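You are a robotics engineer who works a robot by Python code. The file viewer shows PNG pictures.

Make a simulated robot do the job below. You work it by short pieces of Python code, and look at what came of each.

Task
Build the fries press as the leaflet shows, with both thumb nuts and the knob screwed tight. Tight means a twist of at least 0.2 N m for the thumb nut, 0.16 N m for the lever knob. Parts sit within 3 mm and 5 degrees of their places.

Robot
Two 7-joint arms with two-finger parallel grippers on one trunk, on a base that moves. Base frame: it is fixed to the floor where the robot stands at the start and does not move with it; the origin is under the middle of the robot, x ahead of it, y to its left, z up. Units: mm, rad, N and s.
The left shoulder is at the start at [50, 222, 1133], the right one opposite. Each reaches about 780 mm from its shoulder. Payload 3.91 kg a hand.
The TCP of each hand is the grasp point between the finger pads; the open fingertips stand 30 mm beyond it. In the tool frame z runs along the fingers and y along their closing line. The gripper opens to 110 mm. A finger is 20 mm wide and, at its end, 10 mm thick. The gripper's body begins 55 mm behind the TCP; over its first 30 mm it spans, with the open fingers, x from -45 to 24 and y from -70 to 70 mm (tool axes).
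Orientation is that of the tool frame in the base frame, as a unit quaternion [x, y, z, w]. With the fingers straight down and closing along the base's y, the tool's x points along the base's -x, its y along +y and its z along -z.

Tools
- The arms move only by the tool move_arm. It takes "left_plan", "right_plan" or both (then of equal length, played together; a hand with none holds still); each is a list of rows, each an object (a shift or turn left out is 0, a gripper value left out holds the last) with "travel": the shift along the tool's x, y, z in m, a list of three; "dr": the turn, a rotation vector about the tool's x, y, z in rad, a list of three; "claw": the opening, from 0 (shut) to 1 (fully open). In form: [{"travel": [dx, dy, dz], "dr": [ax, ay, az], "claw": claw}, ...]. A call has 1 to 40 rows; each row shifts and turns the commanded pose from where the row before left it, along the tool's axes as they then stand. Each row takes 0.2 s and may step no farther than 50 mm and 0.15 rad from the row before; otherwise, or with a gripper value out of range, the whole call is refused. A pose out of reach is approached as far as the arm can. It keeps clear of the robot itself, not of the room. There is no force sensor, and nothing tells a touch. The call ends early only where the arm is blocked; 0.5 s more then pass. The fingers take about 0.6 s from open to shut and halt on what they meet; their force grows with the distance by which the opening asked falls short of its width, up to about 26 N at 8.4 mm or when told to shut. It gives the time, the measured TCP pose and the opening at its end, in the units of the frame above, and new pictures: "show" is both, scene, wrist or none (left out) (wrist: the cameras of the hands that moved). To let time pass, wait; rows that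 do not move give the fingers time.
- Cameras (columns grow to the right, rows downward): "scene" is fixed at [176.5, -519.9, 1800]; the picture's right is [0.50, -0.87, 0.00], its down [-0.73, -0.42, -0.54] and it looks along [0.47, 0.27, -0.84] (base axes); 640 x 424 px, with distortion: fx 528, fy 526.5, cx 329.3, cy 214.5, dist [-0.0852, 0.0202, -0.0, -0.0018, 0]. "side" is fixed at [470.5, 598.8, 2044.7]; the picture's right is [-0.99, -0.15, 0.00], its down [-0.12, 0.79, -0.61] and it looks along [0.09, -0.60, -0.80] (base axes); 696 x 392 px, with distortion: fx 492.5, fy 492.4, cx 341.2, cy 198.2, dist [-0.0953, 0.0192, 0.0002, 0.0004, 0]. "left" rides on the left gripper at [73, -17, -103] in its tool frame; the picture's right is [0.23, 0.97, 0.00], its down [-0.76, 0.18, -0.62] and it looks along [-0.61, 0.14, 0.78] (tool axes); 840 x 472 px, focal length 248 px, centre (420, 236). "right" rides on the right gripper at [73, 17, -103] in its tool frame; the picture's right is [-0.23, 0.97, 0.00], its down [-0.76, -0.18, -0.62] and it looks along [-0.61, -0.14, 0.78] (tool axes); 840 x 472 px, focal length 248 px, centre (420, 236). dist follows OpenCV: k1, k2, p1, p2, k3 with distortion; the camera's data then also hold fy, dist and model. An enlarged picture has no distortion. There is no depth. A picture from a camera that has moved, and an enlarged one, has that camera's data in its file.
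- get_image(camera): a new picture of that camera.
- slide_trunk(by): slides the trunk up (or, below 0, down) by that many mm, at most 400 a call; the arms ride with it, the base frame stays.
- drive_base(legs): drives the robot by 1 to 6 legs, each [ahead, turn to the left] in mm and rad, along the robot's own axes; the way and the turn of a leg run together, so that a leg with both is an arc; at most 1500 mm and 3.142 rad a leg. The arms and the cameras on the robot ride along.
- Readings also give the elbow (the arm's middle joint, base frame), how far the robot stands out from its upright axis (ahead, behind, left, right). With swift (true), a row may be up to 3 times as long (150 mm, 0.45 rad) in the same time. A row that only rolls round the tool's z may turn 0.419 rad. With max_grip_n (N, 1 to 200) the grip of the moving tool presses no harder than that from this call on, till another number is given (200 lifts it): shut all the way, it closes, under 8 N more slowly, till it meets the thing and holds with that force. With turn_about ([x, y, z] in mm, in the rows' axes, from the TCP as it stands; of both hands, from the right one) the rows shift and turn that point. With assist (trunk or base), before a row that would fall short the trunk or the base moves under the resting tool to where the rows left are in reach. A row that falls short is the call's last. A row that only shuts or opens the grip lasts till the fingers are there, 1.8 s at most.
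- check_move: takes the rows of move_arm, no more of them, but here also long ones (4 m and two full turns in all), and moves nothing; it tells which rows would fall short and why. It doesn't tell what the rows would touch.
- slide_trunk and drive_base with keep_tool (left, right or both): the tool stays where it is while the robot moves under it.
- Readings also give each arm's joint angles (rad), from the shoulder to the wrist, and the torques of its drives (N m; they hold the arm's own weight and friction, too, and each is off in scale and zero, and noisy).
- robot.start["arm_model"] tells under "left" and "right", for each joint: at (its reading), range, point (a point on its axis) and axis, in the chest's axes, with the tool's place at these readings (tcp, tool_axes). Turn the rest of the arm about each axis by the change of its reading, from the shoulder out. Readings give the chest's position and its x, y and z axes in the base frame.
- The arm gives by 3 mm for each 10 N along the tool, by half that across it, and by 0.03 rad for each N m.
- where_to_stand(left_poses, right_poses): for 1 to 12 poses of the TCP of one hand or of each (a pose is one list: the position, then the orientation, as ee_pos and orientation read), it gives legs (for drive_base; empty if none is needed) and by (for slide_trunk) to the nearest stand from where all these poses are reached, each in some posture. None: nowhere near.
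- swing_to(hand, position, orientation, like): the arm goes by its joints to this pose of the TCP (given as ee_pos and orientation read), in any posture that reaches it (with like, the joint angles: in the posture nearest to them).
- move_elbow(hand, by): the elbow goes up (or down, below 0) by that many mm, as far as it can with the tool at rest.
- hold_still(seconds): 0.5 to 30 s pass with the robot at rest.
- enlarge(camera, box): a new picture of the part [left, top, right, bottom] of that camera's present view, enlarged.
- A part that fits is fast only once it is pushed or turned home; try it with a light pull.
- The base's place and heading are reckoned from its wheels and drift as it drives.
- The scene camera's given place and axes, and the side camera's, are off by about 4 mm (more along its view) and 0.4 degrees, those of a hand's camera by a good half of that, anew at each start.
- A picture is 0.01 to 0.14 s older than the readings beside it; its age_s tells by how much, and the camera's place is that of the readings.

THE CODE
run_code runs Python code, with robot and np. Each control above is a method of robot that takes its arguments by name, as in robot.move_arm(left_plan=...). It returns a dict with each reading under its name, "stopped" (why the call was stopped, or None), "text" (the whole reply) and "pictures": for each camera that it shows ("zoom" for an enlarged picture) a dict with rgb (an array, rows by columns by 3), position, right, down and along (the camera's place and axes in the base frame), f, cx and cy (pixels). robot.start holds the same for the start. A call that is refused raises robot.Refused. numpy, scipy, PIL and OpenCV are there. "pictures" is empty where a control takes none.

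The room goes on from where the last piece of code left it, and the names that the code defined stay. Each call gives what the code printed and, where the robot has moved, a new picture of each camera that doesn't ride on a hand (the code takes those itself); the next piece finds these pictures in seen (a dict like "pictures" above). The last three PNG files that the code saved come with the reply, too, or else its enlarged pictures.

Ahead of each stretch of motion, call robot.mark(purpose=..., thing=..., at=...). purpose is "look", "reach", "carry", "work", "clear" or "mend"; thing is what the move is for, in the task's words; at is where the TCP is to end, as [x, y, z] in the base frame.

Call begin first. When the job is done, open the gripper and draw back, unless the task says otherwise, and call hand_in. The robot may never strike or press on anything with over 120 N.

Request:
begin()

```text
The code runs in /workdir/runs/start0.
time: 0.0
left_ee_pos: [402.7, -11.6, 1114.9]
left_orientation: [-0.001, 1.0, 0.0, 0.0]
left_finger_gap: 109.8
left_joint angles: [1.943, 0.188, -1.466, 1.489, 1.927, -1.766, 1.356]
left_joint torques: [9.64, 0.27, 6.86, -1.62, 0.05, -0.03, -0.03]
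left_elbow: [323.5, 256.6, 1242.6]
right_ee_pos: [300.3, -355.7, 1162.9]
right_orientation: [0.0, 1.0, 0.0, 0.0]
right_finger_gap: 110.1
right_joint angles: [-0.026, 1.943, 0.586, 1.962, -0.986, 1.897, -2.534]
right_joint torques: [5.53, 7.44, 3.97, -2.21, -0.02, 0.1, -0.06]
right_elbow: [70.1, -494.4, 1250.8]
trunk travel left (down, up): [-375.0, 107.0]
robot x, y, heading: [-2.9, 0.7, 0.002]
stands out: [449.0, 293.0, 317.0, 567.0]
chest position: [0.2, 0.6, 1132.6]
chest axes: [[1.0, 0.0, 0.0], [0.0, 1.0, 0.0], [0.0, 0.0, 1.0]]
at 0 s; pictures: scene, side
```

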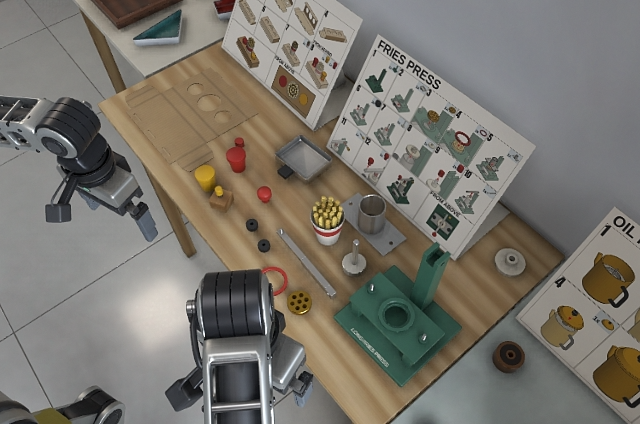

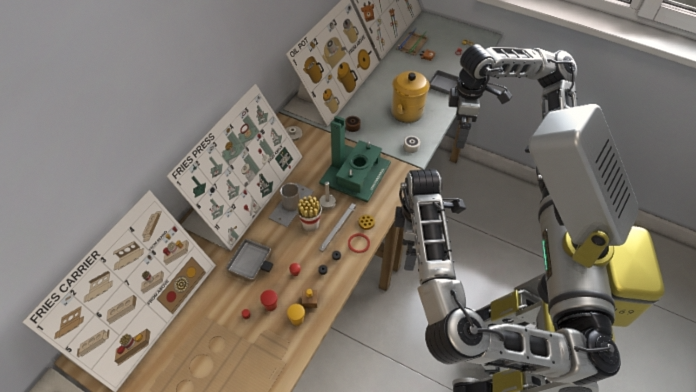

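```python
from PIL import Image
import json
print(robot.start.keys())
def save(p,name):
    Image.fromarray(p['rgb']).save(name)
r=robot.enlarge(camera='scene',box=[320,25,545,265])
print(r['text'])
z=r['pictures']['zoom']; print(z['rgb'].shape, {k:v for k,v in z.items() if k!='rgb'})
save(z,'leaf.png')
print(robot.start['arm_model'])
```

```text
dict_keys(['stopped', 'text', 'time', 'left_ee_pos', 'left_orientation', 'left_finger_gap', 'left_joint angles', 'left_joint torques', 'left_elbow', 'right_ee_pos', 'right_orientation', 'right_finger_gap', 'right_joint angles', 'right_joint torques', 'right_elbow', 'trunk travel left (down, up)', 'robot x, y, heading', 'stands out', 'chest position', 'chest axes', 'pictures', 'arm_model'])
1.71 times; it has an f, cx and cy of its own
(422, 640, 3) {'position': array([ 176.5, -519.9, 1800. ]), 'right': array([ 0.4977, -0.8674,  0.    ]), 'down': array([-0.7295, -0.4186, -0.541 ]), 'along': array([ 0.4692,  0.2692, -0.841 ]), 'f': 904.4, 'cx': 137.9, 'cy': 334.1, 'age_s': 0.091}
{'left': {'at': [1.94203, 0.18867, -1.46538, 1.48929, 1.92667, -1.76592, 1.35682], 'range': [[-1.15192, 2.96706], [-0.40143, 2.56563], [-2.56563, 2.56563], [0.03491, 2.51327], [-2.86234, 2.86234], [-2.00713, 2.00713], [-3.00197, 3.00197]], 'point': [[50.0, 157.8, 0.0], [50.0, 222.2, 0.0], [131.7, 239.0, 31.8], [325.1, 258.5, 109.4], [362.5, 175.5, 134.1], [403.5, -12.2, 172.1], [403.5, -12.2, 117.1]], 'axis': [[0.0, -1.0, 0.0], [-0.3628, 0.0, 0.9319], [-0.9153, -0.1875, -0.3564], [0.3792, -0.1033, -0.9195], [-0.2097, 0.9583, -0.1942], [-0.9769, -0.2137, 0.0001], [0.0, 0.0003, 1.0]], 'slides': [False, False, False, False, False, False, False], 'tcp': [403.5, -12.2, -17.9], 'tool_axes': [[-1.0, -0.0014, 0.0], [-0.0014, 1.0, -0.0003], [0.0, -0.0003, -1.0]]},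 'right': {'at': [-0.02531, 1.94255, 0.58695, 1.96175, -0.98576, 1.89647, -2.53474], 'range': [[-1.15192, 2.96706], [-0.40143, 2.56563], [-2.56563, 2.56563], [0.03491, 2.51327], [-2.86234, 2.86234], [-2.00713, 2.00713], [-3.00197, 3.00197]], 'point': [[50.0, -157.8, 0.0], [50.0, -222.2, 0.0], [50.8, -305.4, 32.4], [69.7, -495.5, 118.0], [148.0, -461.3, 157.8], [300.4, -355.4, 220.3], [300.4, -355.4, 165.3]], 'axis': [[0.0, -1.0, 0.0], [-0.9997, 0.0, 0.0254], [0.0092, -0.9317, 0.3631], [-0.534, 0.3024, 0.7895], [0.7781, 0.5411, 0.319], [-0.5706, 0.8212, -0.0011], [-0.0002, -0.0014, -1.0]], 'slides': [False, False, False, False, False, False, False], 'tcp': [300.3, -355.6, 30.3], 'tool_axes': [[-1.0, -0.0004, 0.0002], [-0.0004, 1.0, -0.0014], [-0.0002, -0.0014, -1.0]]}}
at 0 s; pictures: leaf.png
```

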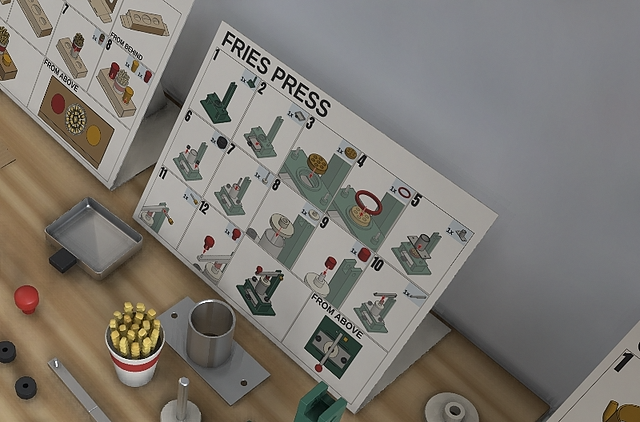

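```python
import cv2
def ray(p,u,v):
    d=np.array(p['along'])+np.array(p['right'])*(u-p['cx'])/p['f']+np.array(p['down'])*(v-p['cy'])/p['f']
    return d/np.linalg.norm(d)
def proj(p,X):
    X=np.asarray(X,float)-np.array(p['position'])
    z=X@np.array(p['along'])
    return np.stack([p['cx']+p['f']*(X@np.array(p['right']))/z, p['cy']+p['f']*(X@np.array(p['down']))/z],-1)
def atz(p,u,v,z):
    d=ray(p,u,v); o=np.array(p['position']); return o+d*(z-o[2])/d[2]
def tri(*obs):
    A=np.zeros((3,3));b=np.zeros(3)
    for p,u,v in obs:
        d=ray(p,u,v); M=np.eye(3)-np.outer(d,d); A+=M; b+=M@np.array(p['position'])
    X=np.linalg.solve(A,b)
    res=[np.linalg.norm(np.cross(X-np.array(p['position']),ray(p,u,v))) for p,u,v in obs]
    return X,np.round(res,1)
def zoom(cam,box,name=None):
    r=robot.enlarge(camera=cam,box=[int(b) for b in box]); z=r['pictures']['zoom']
    if name: save(z,name)
    return z
zs=[]
for cx_,cy_ in [(375,85),(440,115),(495,150),(355,140),(410,170),(465,205),(450,230),(400,120)]:
    zs.append(zoom('scene',[cx_-53,cy_-35,cx_+53,cy_+35]))
print(zs[0]['f'],zs[0]['rgb'].shape)
# leaflet corners in z (leaf.png)
c=np.array([[222,21],[498,216],[356,414],[134,215]],np.float32)
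W,H=1800,1300
Hm=cv2.getPerspectiveTransform(np.array([[0,0],[W,0],[W,H],[0,H]],np.float32),c)
def mosaic(zs,z,Hm,W,H):
    uu,vv=np.meshgrid(np.arange(W),np.arange(H))
    P=cv2.perspectiveTransform(np.stack([uu,vv],-1).reshape(-1,1,2).astype(np.float32),Hm).reshape(H,W,2)
    xn=(P[...,0]-z['cx'])/z['f']; yn=(P[...,1]-z['cy'])/z['f']
    out=np.zeros((H,W,3));wt=np.zeros((H,W))
    for q in zs:
        mx=(xn*q['f']+q['cx']).astype(np.float32); my=(yn*q['f']+q['cy']).astype(np.float32)
        h,w=q['rgb'].shape[:2]
        m=(mx>1)&(mx<w-2)&(my>1)&(my<h-2)
        im=cv2.remap(q['rgb'],mx,my,cv2.INTER_CUBIC)
        out+=im*m[...,None]; wt+=m
    return (out/np.maximum(wt,1)[...,None]).astype(np.uint8)
M=mosaic(zs,z,Hm,W,H)
Image.fromarray(M).save('m.png')
```

```text
3098.4 (422, 640, 3)
at 0 s; pictures: m.png
```

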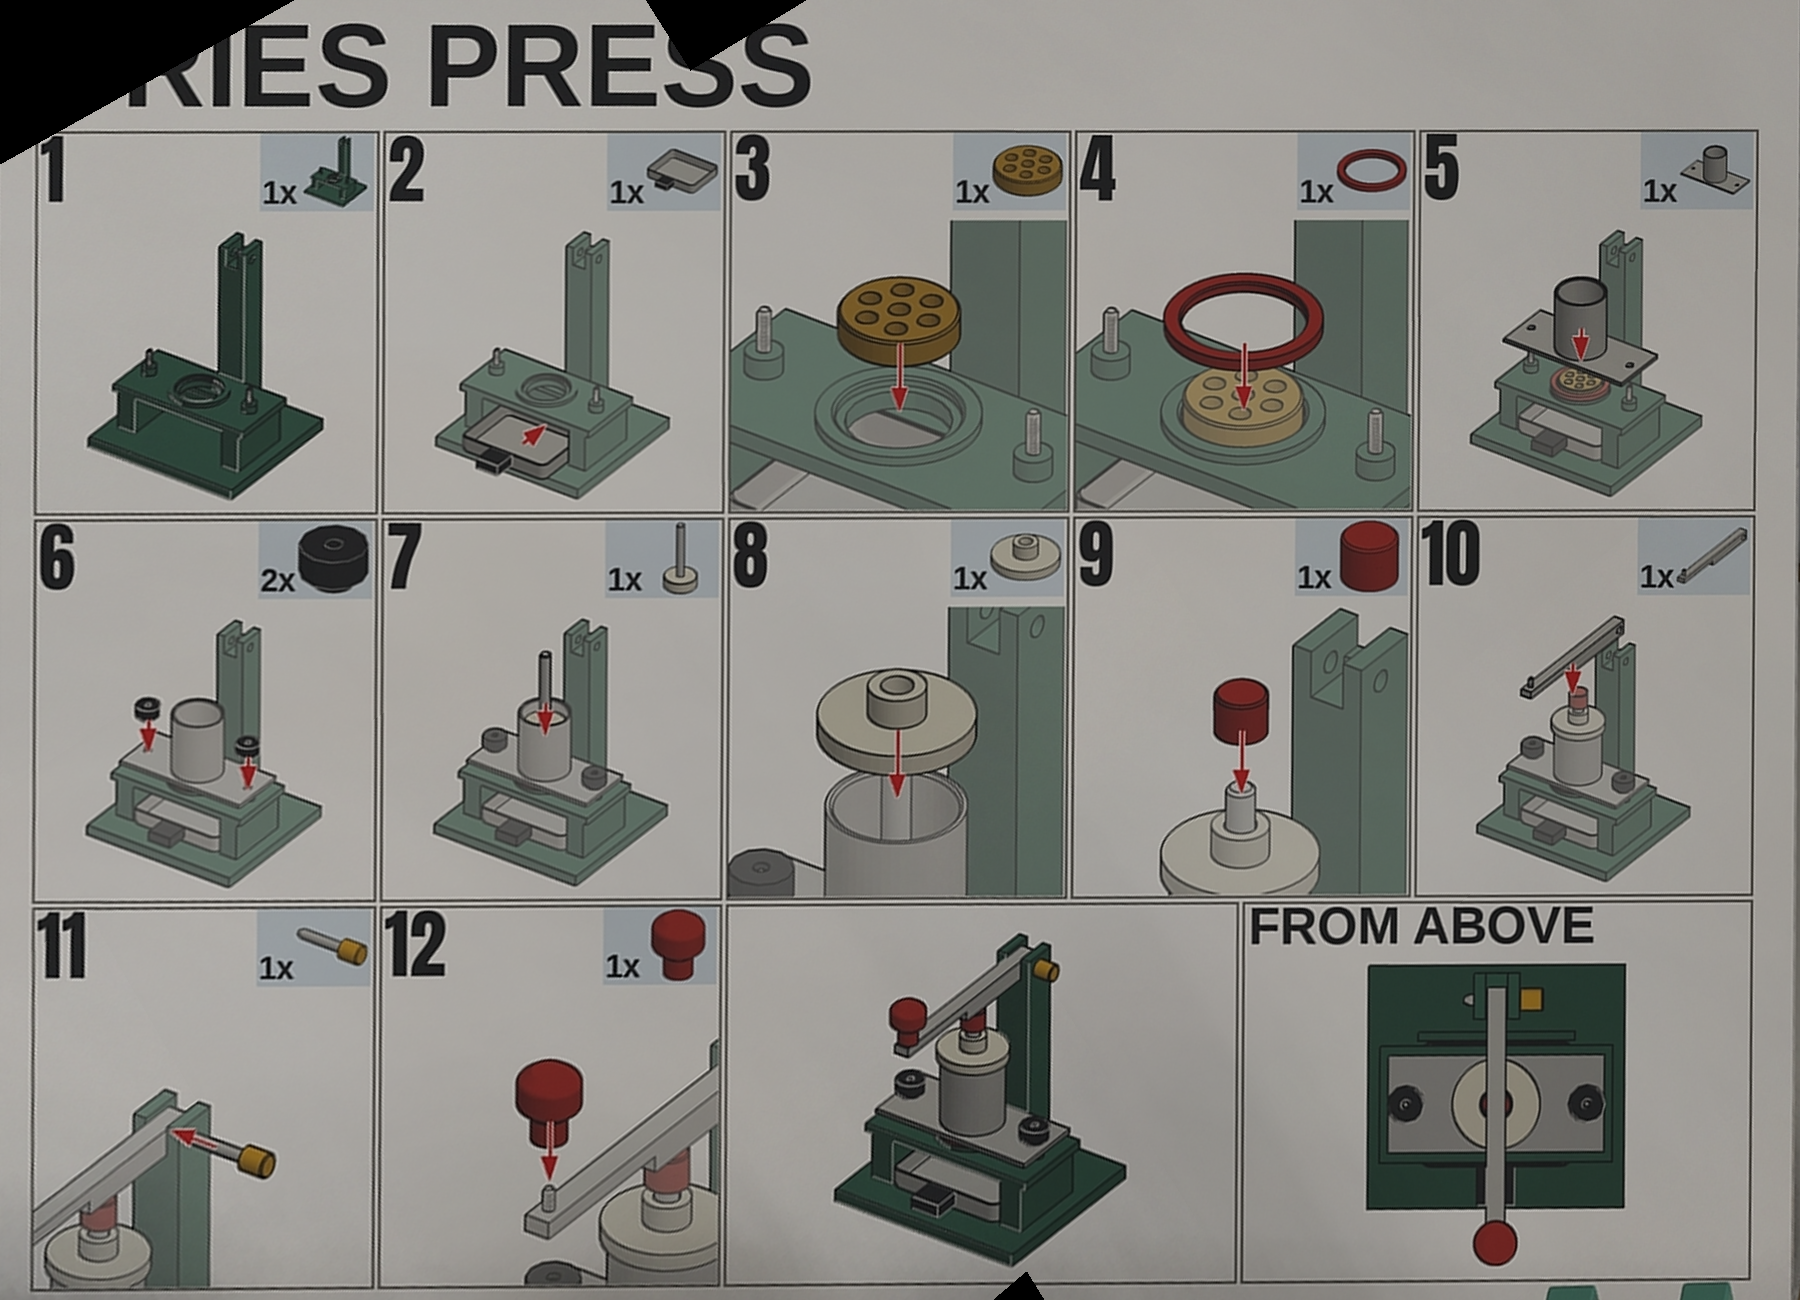

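```python
def big(cam,box,scale=5.5,name=None):
    # undistorted mosaic of many enlargements
    l,t,r,b=box
    w,h=(106,70) if cam=='scene' else ((116,65) if cam=='side' else (140,78))
    nx=int(np.ceil((r-l)/(w*0.85))); ny=int(np.ceil((b-t)/(h*0.85)))
    W0,H0={'scene':(640,424),'side':(696,392)}.get(cam,(840,472))
    zs=[]
    for i in range(nx):
        for j in range(ny):
            x=l+(r-l)*(i+.5)/nx; y=t+(b-t)*(j+.5)/ny
            x=min(max(x,w/2),W0-w/2); y=min(max(y,h/2),H0-h/2)
            zs.append(zoom(cam,[x-w/2,y-h/2,x+w/2,y+h/2]))
    f0,cx0,cy0={'scene':(528,329.3,214.5),'side':(492.5,341.2,198.2)}.get(cam,(248,420,236))
    P=dict(zs[0]); P['f']=f0*scale; P['cx']=(cx0-l)*scale; P['cy']=(cy0-t)*scale
    W=int((r-l)*scale);H=int((b-t)*scale)
    P['rgb']=mosaic(zs,P,np.eye(3),W,H)
    if name: save(P,name)
    return P
A=big('scene',[185,125,400,325],6,'a.png')
B=big('scene',[320,180,540,400],6,'b.png')
C=big('side',[220,110,430,335],6,'c.png')
```

```text
at 0 s; pictures: a.png, b.png, c.png
```

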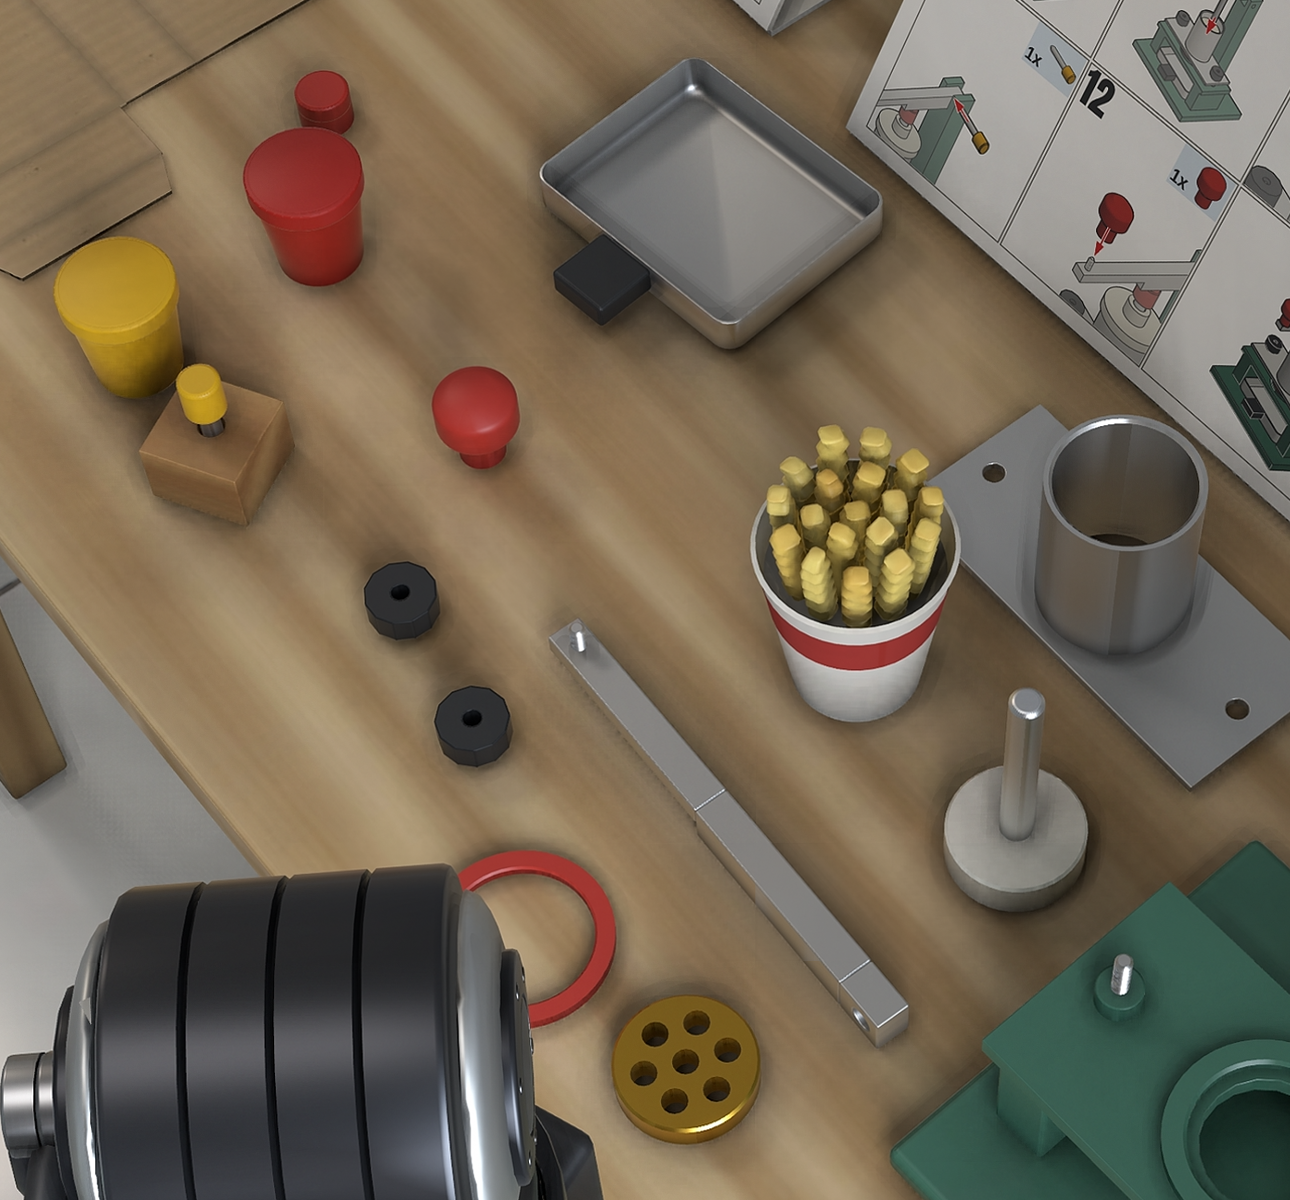

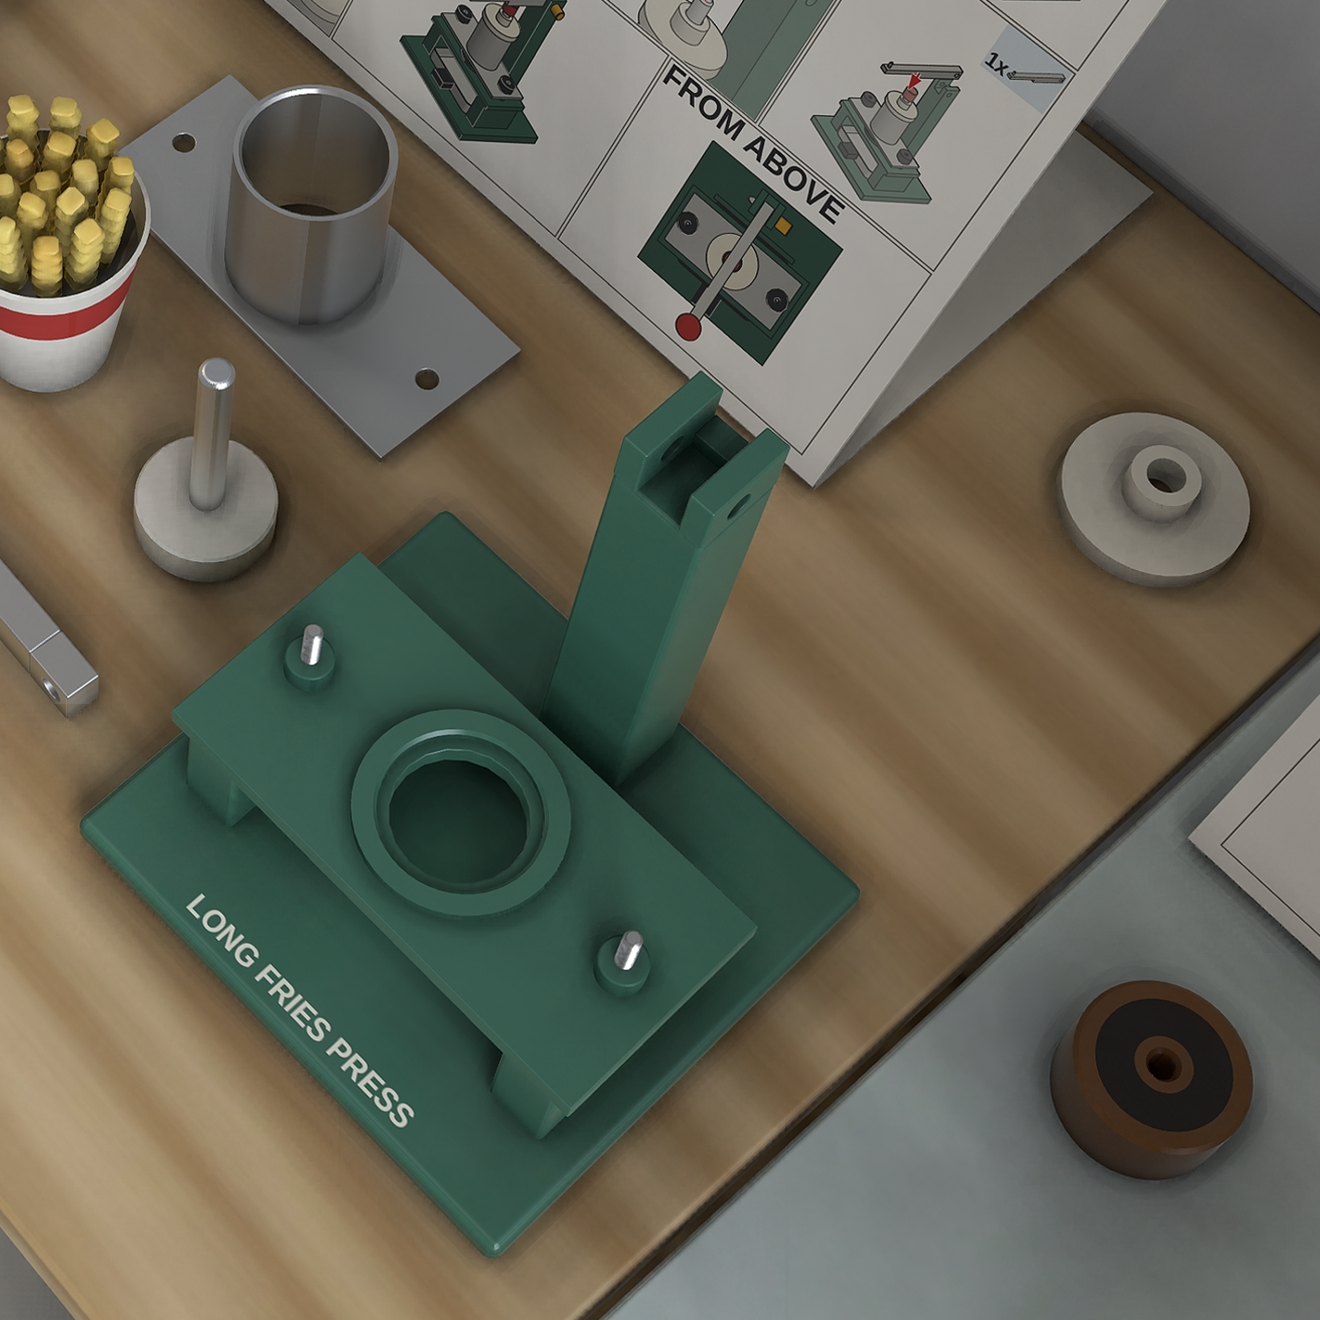

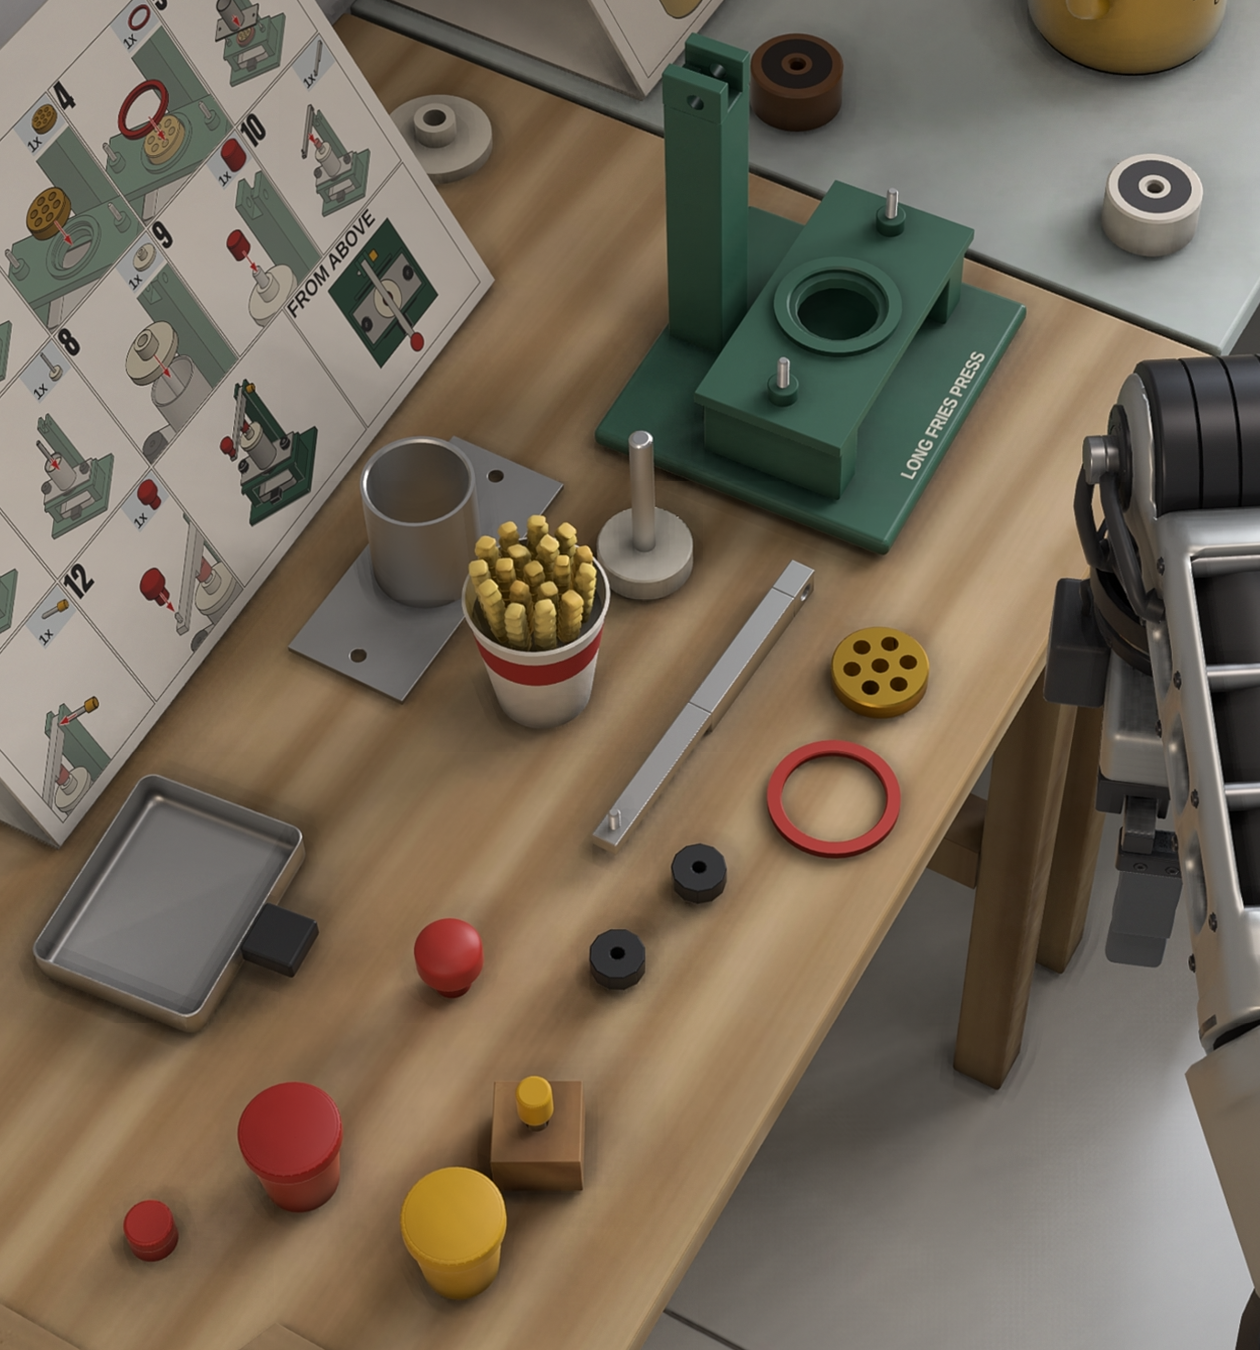

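```python
np.set_printoptions(precision=1,suppress=True,linewidth=160)
F={'nut1':((A,400,592),(C,617,953)),'nut2':((A,472,718),(C,699,867)),'die':((A,685,1061),(C,880,665)),
'plungtop':((A,1027,703),(C,640,438)),'bh1':((A,993,472),(C,358,655)),'bh2':((A,1237,709),(C,495,476)),
'studL':((B,314,631),(C,783,362)),'studR':((B,632,937),(C,892,192)),'lid':((B,1166,474),(C,434,119)),
'barreltop':((A,1126,483),(C,418,481)),'cap':((A,323,93),(C,149,1222)),'pintop':((A,198,381),(C,534,1090)),
'knob':((A,475,398),(C,448,946)),'redcup':((A,303,171),(C,289,1127)),'yelcup':((A,116,284),(C,453,1215)),
'levstud':((A,577,627),(C,614,813)),'lev_e1':((A,907,1007),(C,794,561)),'lev_e2':((A,877,1029),(C,813,569)),
'lev_f1':((A,549,637),(C,614,843)),'lev_f2':((A,577,619),(C,592,835)),
'deckFL':((B,173,715),(C,840,447)),'deckBL':((B,359,553),(C,696,395)),'deckFR':((B,568,1113),(C,974,231)),'deckBR':((B,756,930),(C,836,181)),
'baseFL':((B,80,826),(C,887,546)),'baseBL':((B,447,511),(C,595,434)),'baseFR':((B,494,1252),(C,1026,309)),
'seat':((B,461,809),(C,838,303)),
'colFL':((B,625,438),(C,724,89)),'colBL':((B,703,371),(C,664,68)),'colFR':((B,712,512),(C,750,53)),'colBR':((B,789,443),(C,691,33)),
'trayh1':((A,555,271),(C,293,966)),'trayh2':((A,602,310),(C,318,923)),'trayh3':((A,650,273),(C,268,904)),'trayh4':((A,602,236),(C,243,948)),
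'trayBL':((A,692,59),(C,35,955)),'trayBR':((A,881,203),(C,147,775)),'trayFR':((A,729,322),(C,302,834)),'trayFL':((A,541,175),(C,192,1014)),
'leafL':((A,848,128),(C,57,845)),'leafR':((B,814,487),(C,494,281)),
'blk1':((A,139,451),(C,583,1158)),'blk2':((A,235,484),(C,582,1082)),'blk3':((A,284,403),(C,494,1081)),
'fries':((A,856,541),(C,535,594)),
}
T={}
for k,o in F.items():
    X,res=tri(*o); T[k]=X; print(k,X,res)
for c in ['left','right']:
    r=robot.get_image(camera=c); save(r['pictures'][c],c+'.png')
```

```text
nut1 [621.3 -69.5 816.1] [1.2 1.2]
nut2 [ 590.4 -121.6  815.9] [1.2 1.2]
die [ 518.1 -255.   810.9] [1.3 1.3]
plungtop [ 648.8 -310.4  902.3] [1. 1.]
bh1 [ 783.7 -227.9  802.1] [0.9 0.9]
bh2 [ 737.4 -353.8  800.9] [0.8 0.8]
studL [ 586.5 -378.5  892.6] [0.6 0.6]
studR [ 545.1 -506.   892.4] [0.5 0.5]
lid [ 821.6 -597.5  817.2] [0.2 0.2]
barreltop [ 760.4 -291.1  871.5] [0.5 0.5]
cap [804.   93.6 814.6] [1.3 1.3]
pintop [640.6  26.4 858.4] [1.3 1.3]
knob [698.1 -52.9 832.4] [0.8 0.8]
redcup [745.4  55.7 849.8] [1.1 1.1]
yelcup [665.8  85.3 849.3] [1. 1.]
levstud [ 634.7 -138.3  828.2] [0.7 0.7]
lev_e1 [ 570.1 -310.7  815.1] [0.8 0.8]
lev_e2 [ 558.8 -306.3  815.6] [1.7 1.7]
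lev_f1 [ 632.3 -127.7  817.3] [1.8 1.8]
lev_f2 [ 644.2 -131.7  815.7] [1.4 1.4]
deckFL [ 551.7 -349.   865. ] [1.6 1.6]
deckBL [ 631.4 -373.9  864. ] [0.3 0.3]
deckFR [ 498.8 -511.6  862.7] [1.3 1.3]
deckBR [ 578.2 -537.7  863.1] [0.8 0.8]
baseFL [ 523.3 -331.2  810. ] [1.2 1.2]
baseBL [ 688.5 -384.6  808.4] [0.4 0.4]
baseFR [ 466.5 -509.2  807.5] [0.4 0.4]
seat [ 565.5 -442.5  870.2] [0.6 0.6]
colFL [ 627.4 -446.1 1014.9] [0.2 0.2]
colBL [ 658.9 -456.5 1014.5] [0.5 0.5]
colFR [ 619.1 -476.4 1012.1] [0.3 0.3]
colBR [ 650.5 -486.5 1011.8] [0.1 0.1]
trayh1 [771.  -39.5 818.5] [0.3 0.3]
trayh2 [765.2 -64.7 816.6] [0.2 0.2]
trayh3 [790.6 -71.1 816.2] [0.8 0.8]
trayh4 [796.2 -45.6 817.3] [0.9 0.9]
trayBL [892.3 -27.9 816.6] [0.9 0.9]
trayBR [ 866.  -132.4  816.9] [1.5 1.5]
trayFR [ 783.8 -110.8  817.9] [0.2 0.2]
trayFL [810.6  -8.  817.3] [1.4 1.4]
leafL [903.6 -95.5 802.1] [1.4 1.4]
leafR [ 765.9 -492.3  800.5] [0.3 0.3]
blk1 [617.1  42.4 830.9] [1. 1.]
blk2 [624.4   4.5 827.9] [1.1 1.1]
blk3 [663.6  10.  828. ] [1.5 1.5]
fries [ 686.9 -223.7  880.9] [0.7 0.7]
at 0 s; pictures: left.png, right.png
```

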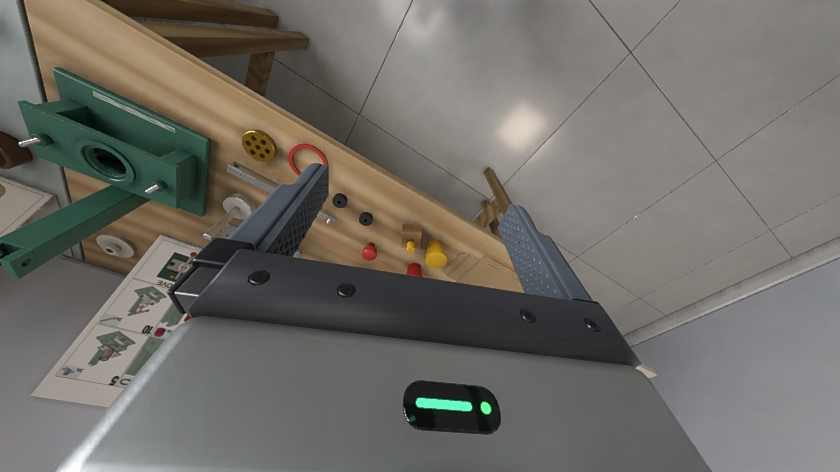

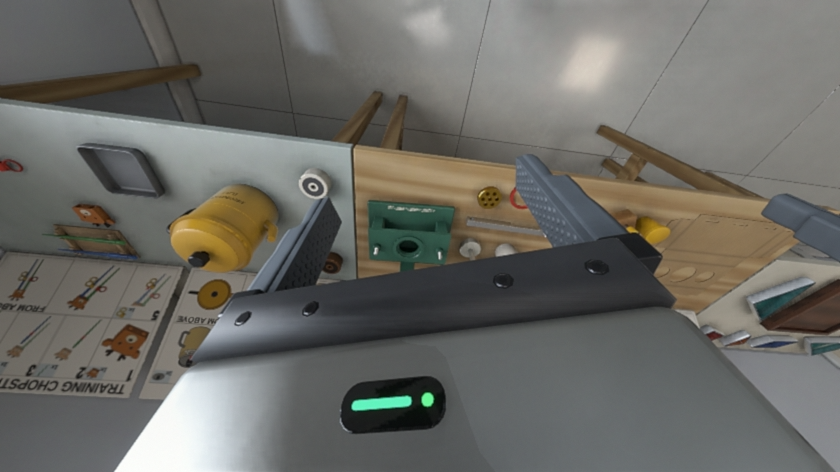

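```python
G1=big('scene',[0,80,200,260],6,'a.png')
G2=big('side',[380,20,696,392],3.5,'b.png')
G3=big('scene',[140,250,360,424],6,'c.png')
```

```text
at 0 s; pictures: a.png, b.png, c.png
```

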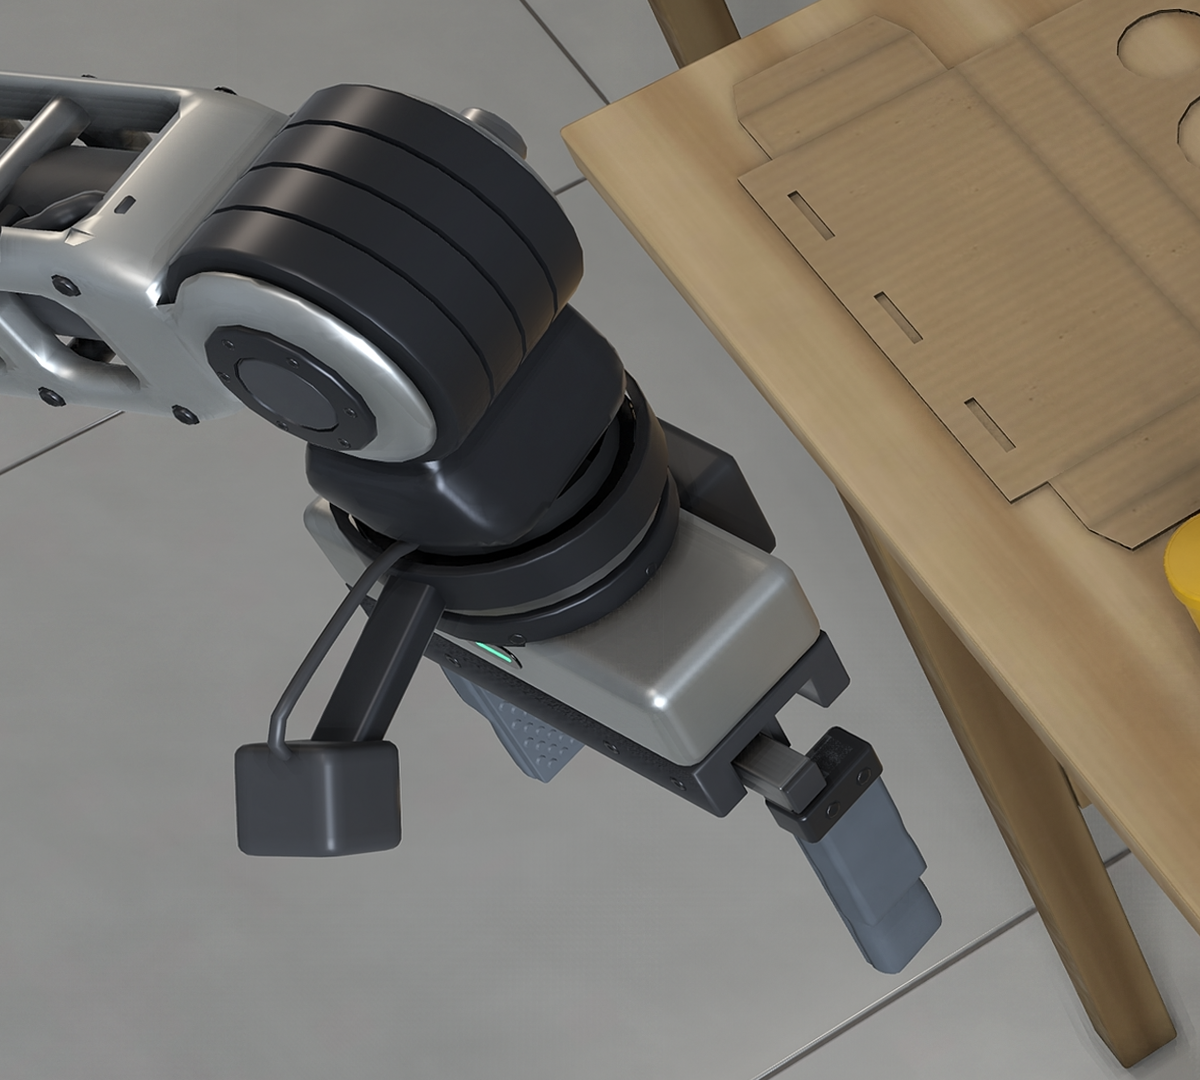

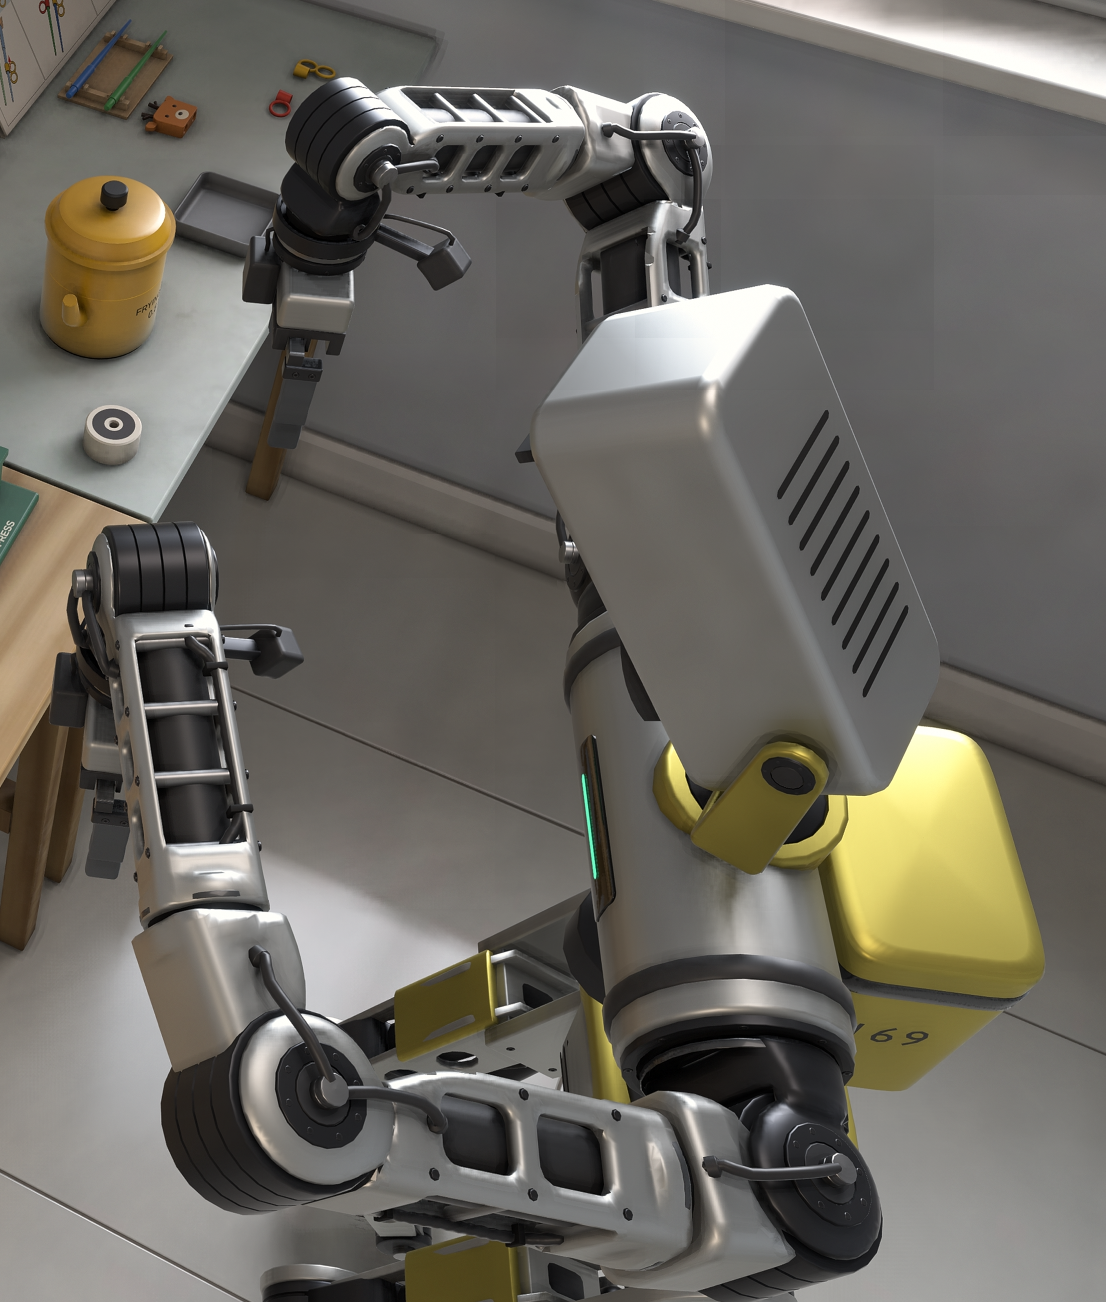

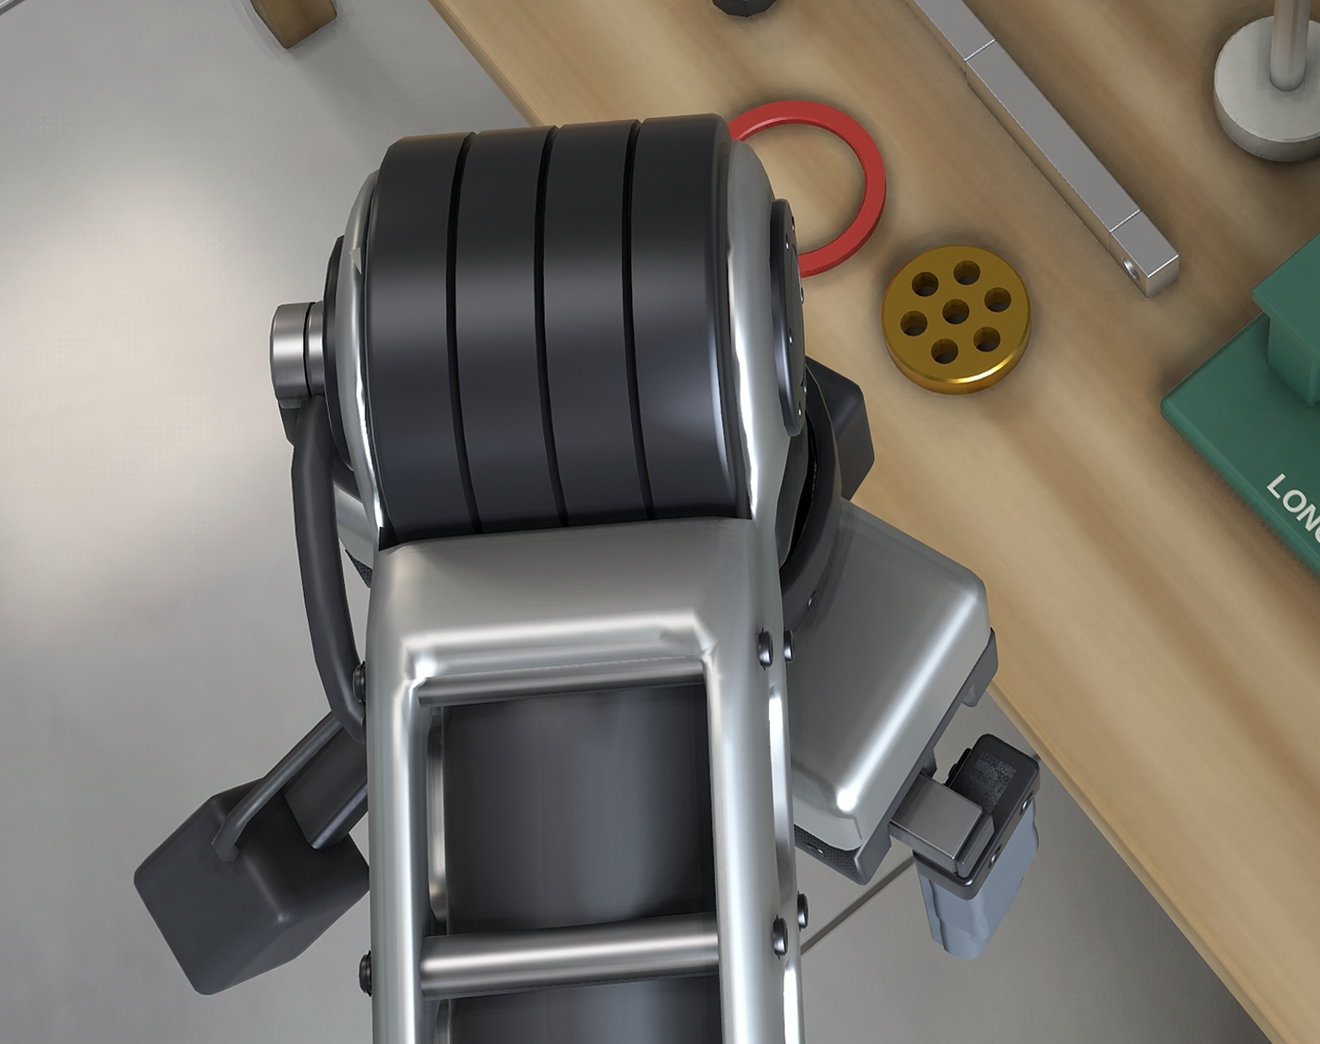

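```python
from scipy.spatial.transform import Rotation as Rot
from PIL import ImageDraw
S=robot.start
def pose(r,h):
    return np.array(r[h+'_ee_pos'],float), Rot.from_quat(r[h+'_orientation']).as_matrix()
def overlay(P,lines,name,col=(0,255,255),crop=None,sc=1):
    im=Image.fromarray(P['rgb'].copy())
    if crop: im=im.crop(crop)
    if sc!=1: im=im.resize((int(im.width*sc),int(im.height*sc)),Image.BICUBIC)
    d=ImageDraw.Draw(im); o=np.array(crop[:2]) if crop else np.zeros(2)
    for L in lines:
        q=(proj(P,np.array(L,float).reshape(-1,3))-o+0.5)*sc-0.5
        if len(q)==1:
            x,y=q[0]; d.line([x-6,y,x+6,y],fill=col); d.line([x,y-6,x,y+6],fill=col)
        else: d.line([tuple(a) for a in q],fill=col,width=1)
    im.save(name)
def boxl(x0,x1,y0,y1,z0,z1):
    L=[]
    for z in (z0,z1): L.append([[x0,y0,z],[x1,y0,z],[x1,y1,z],[x0,y1,z],[x0,y0,z]])
    for x in (x0,x1):
        for y in (y0,y1): L.append([[x,y,z0],[x,y,z1]])
    return [np.array(l,float) for l in L]
def toolines(p,R,gap):
    L=boxl(-10,10,gap/2,gap/2+10,-40,30)+boxl(-10,10,-gap/2-10,-gap/2,-40,30)+boxl(-24,24,-70,70,-85,-55)
    return [l@R.T+p for l in L]
p,R=pose(S,'left')
overlay(G1,toolines(p,R,110),'a.png')
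HL=big('left',[160,120,700,380],2.6)
overlay(HL,toolines(p,R,110),'b.png')
print({k:v for k,v in HL.items() if k!='rgb'})
HR=big('right',[160,120,700,380],2.6)
p,R=pose(S,'right')
overlay(HR,toolines(p,R,110),'c.png')
print({k:v for k,v in HR.items() if k!='rgb'})
```

```text
{'position': array([ 331.3,  -29.5, 1219.3]), 'right': array([-0.2,  1. ,  0. ]), 'down': array([0.8, 0.2, 0.6]), 'along': array([ 0.6,  0.1, -0.8]), 'f': 644.8000000000001, 'cx': 676.0, 'cy': 301.6, 'age_s': 0.018}
{'position': array([ 227.1, -338. , 1266. ]), 'right': array([ 0.2,  1. , -0. ]), 'down': array([ 0.8, -0.2,  0.6]), 'along': array([ 0.6, -0.1, -0.8]), 'f': 644.8000000000001, 'cx': 676.0, 'cy': 301.6, 'age_s': 0.03}
at 0 s; pictures: a.png, b.png, c.png
```

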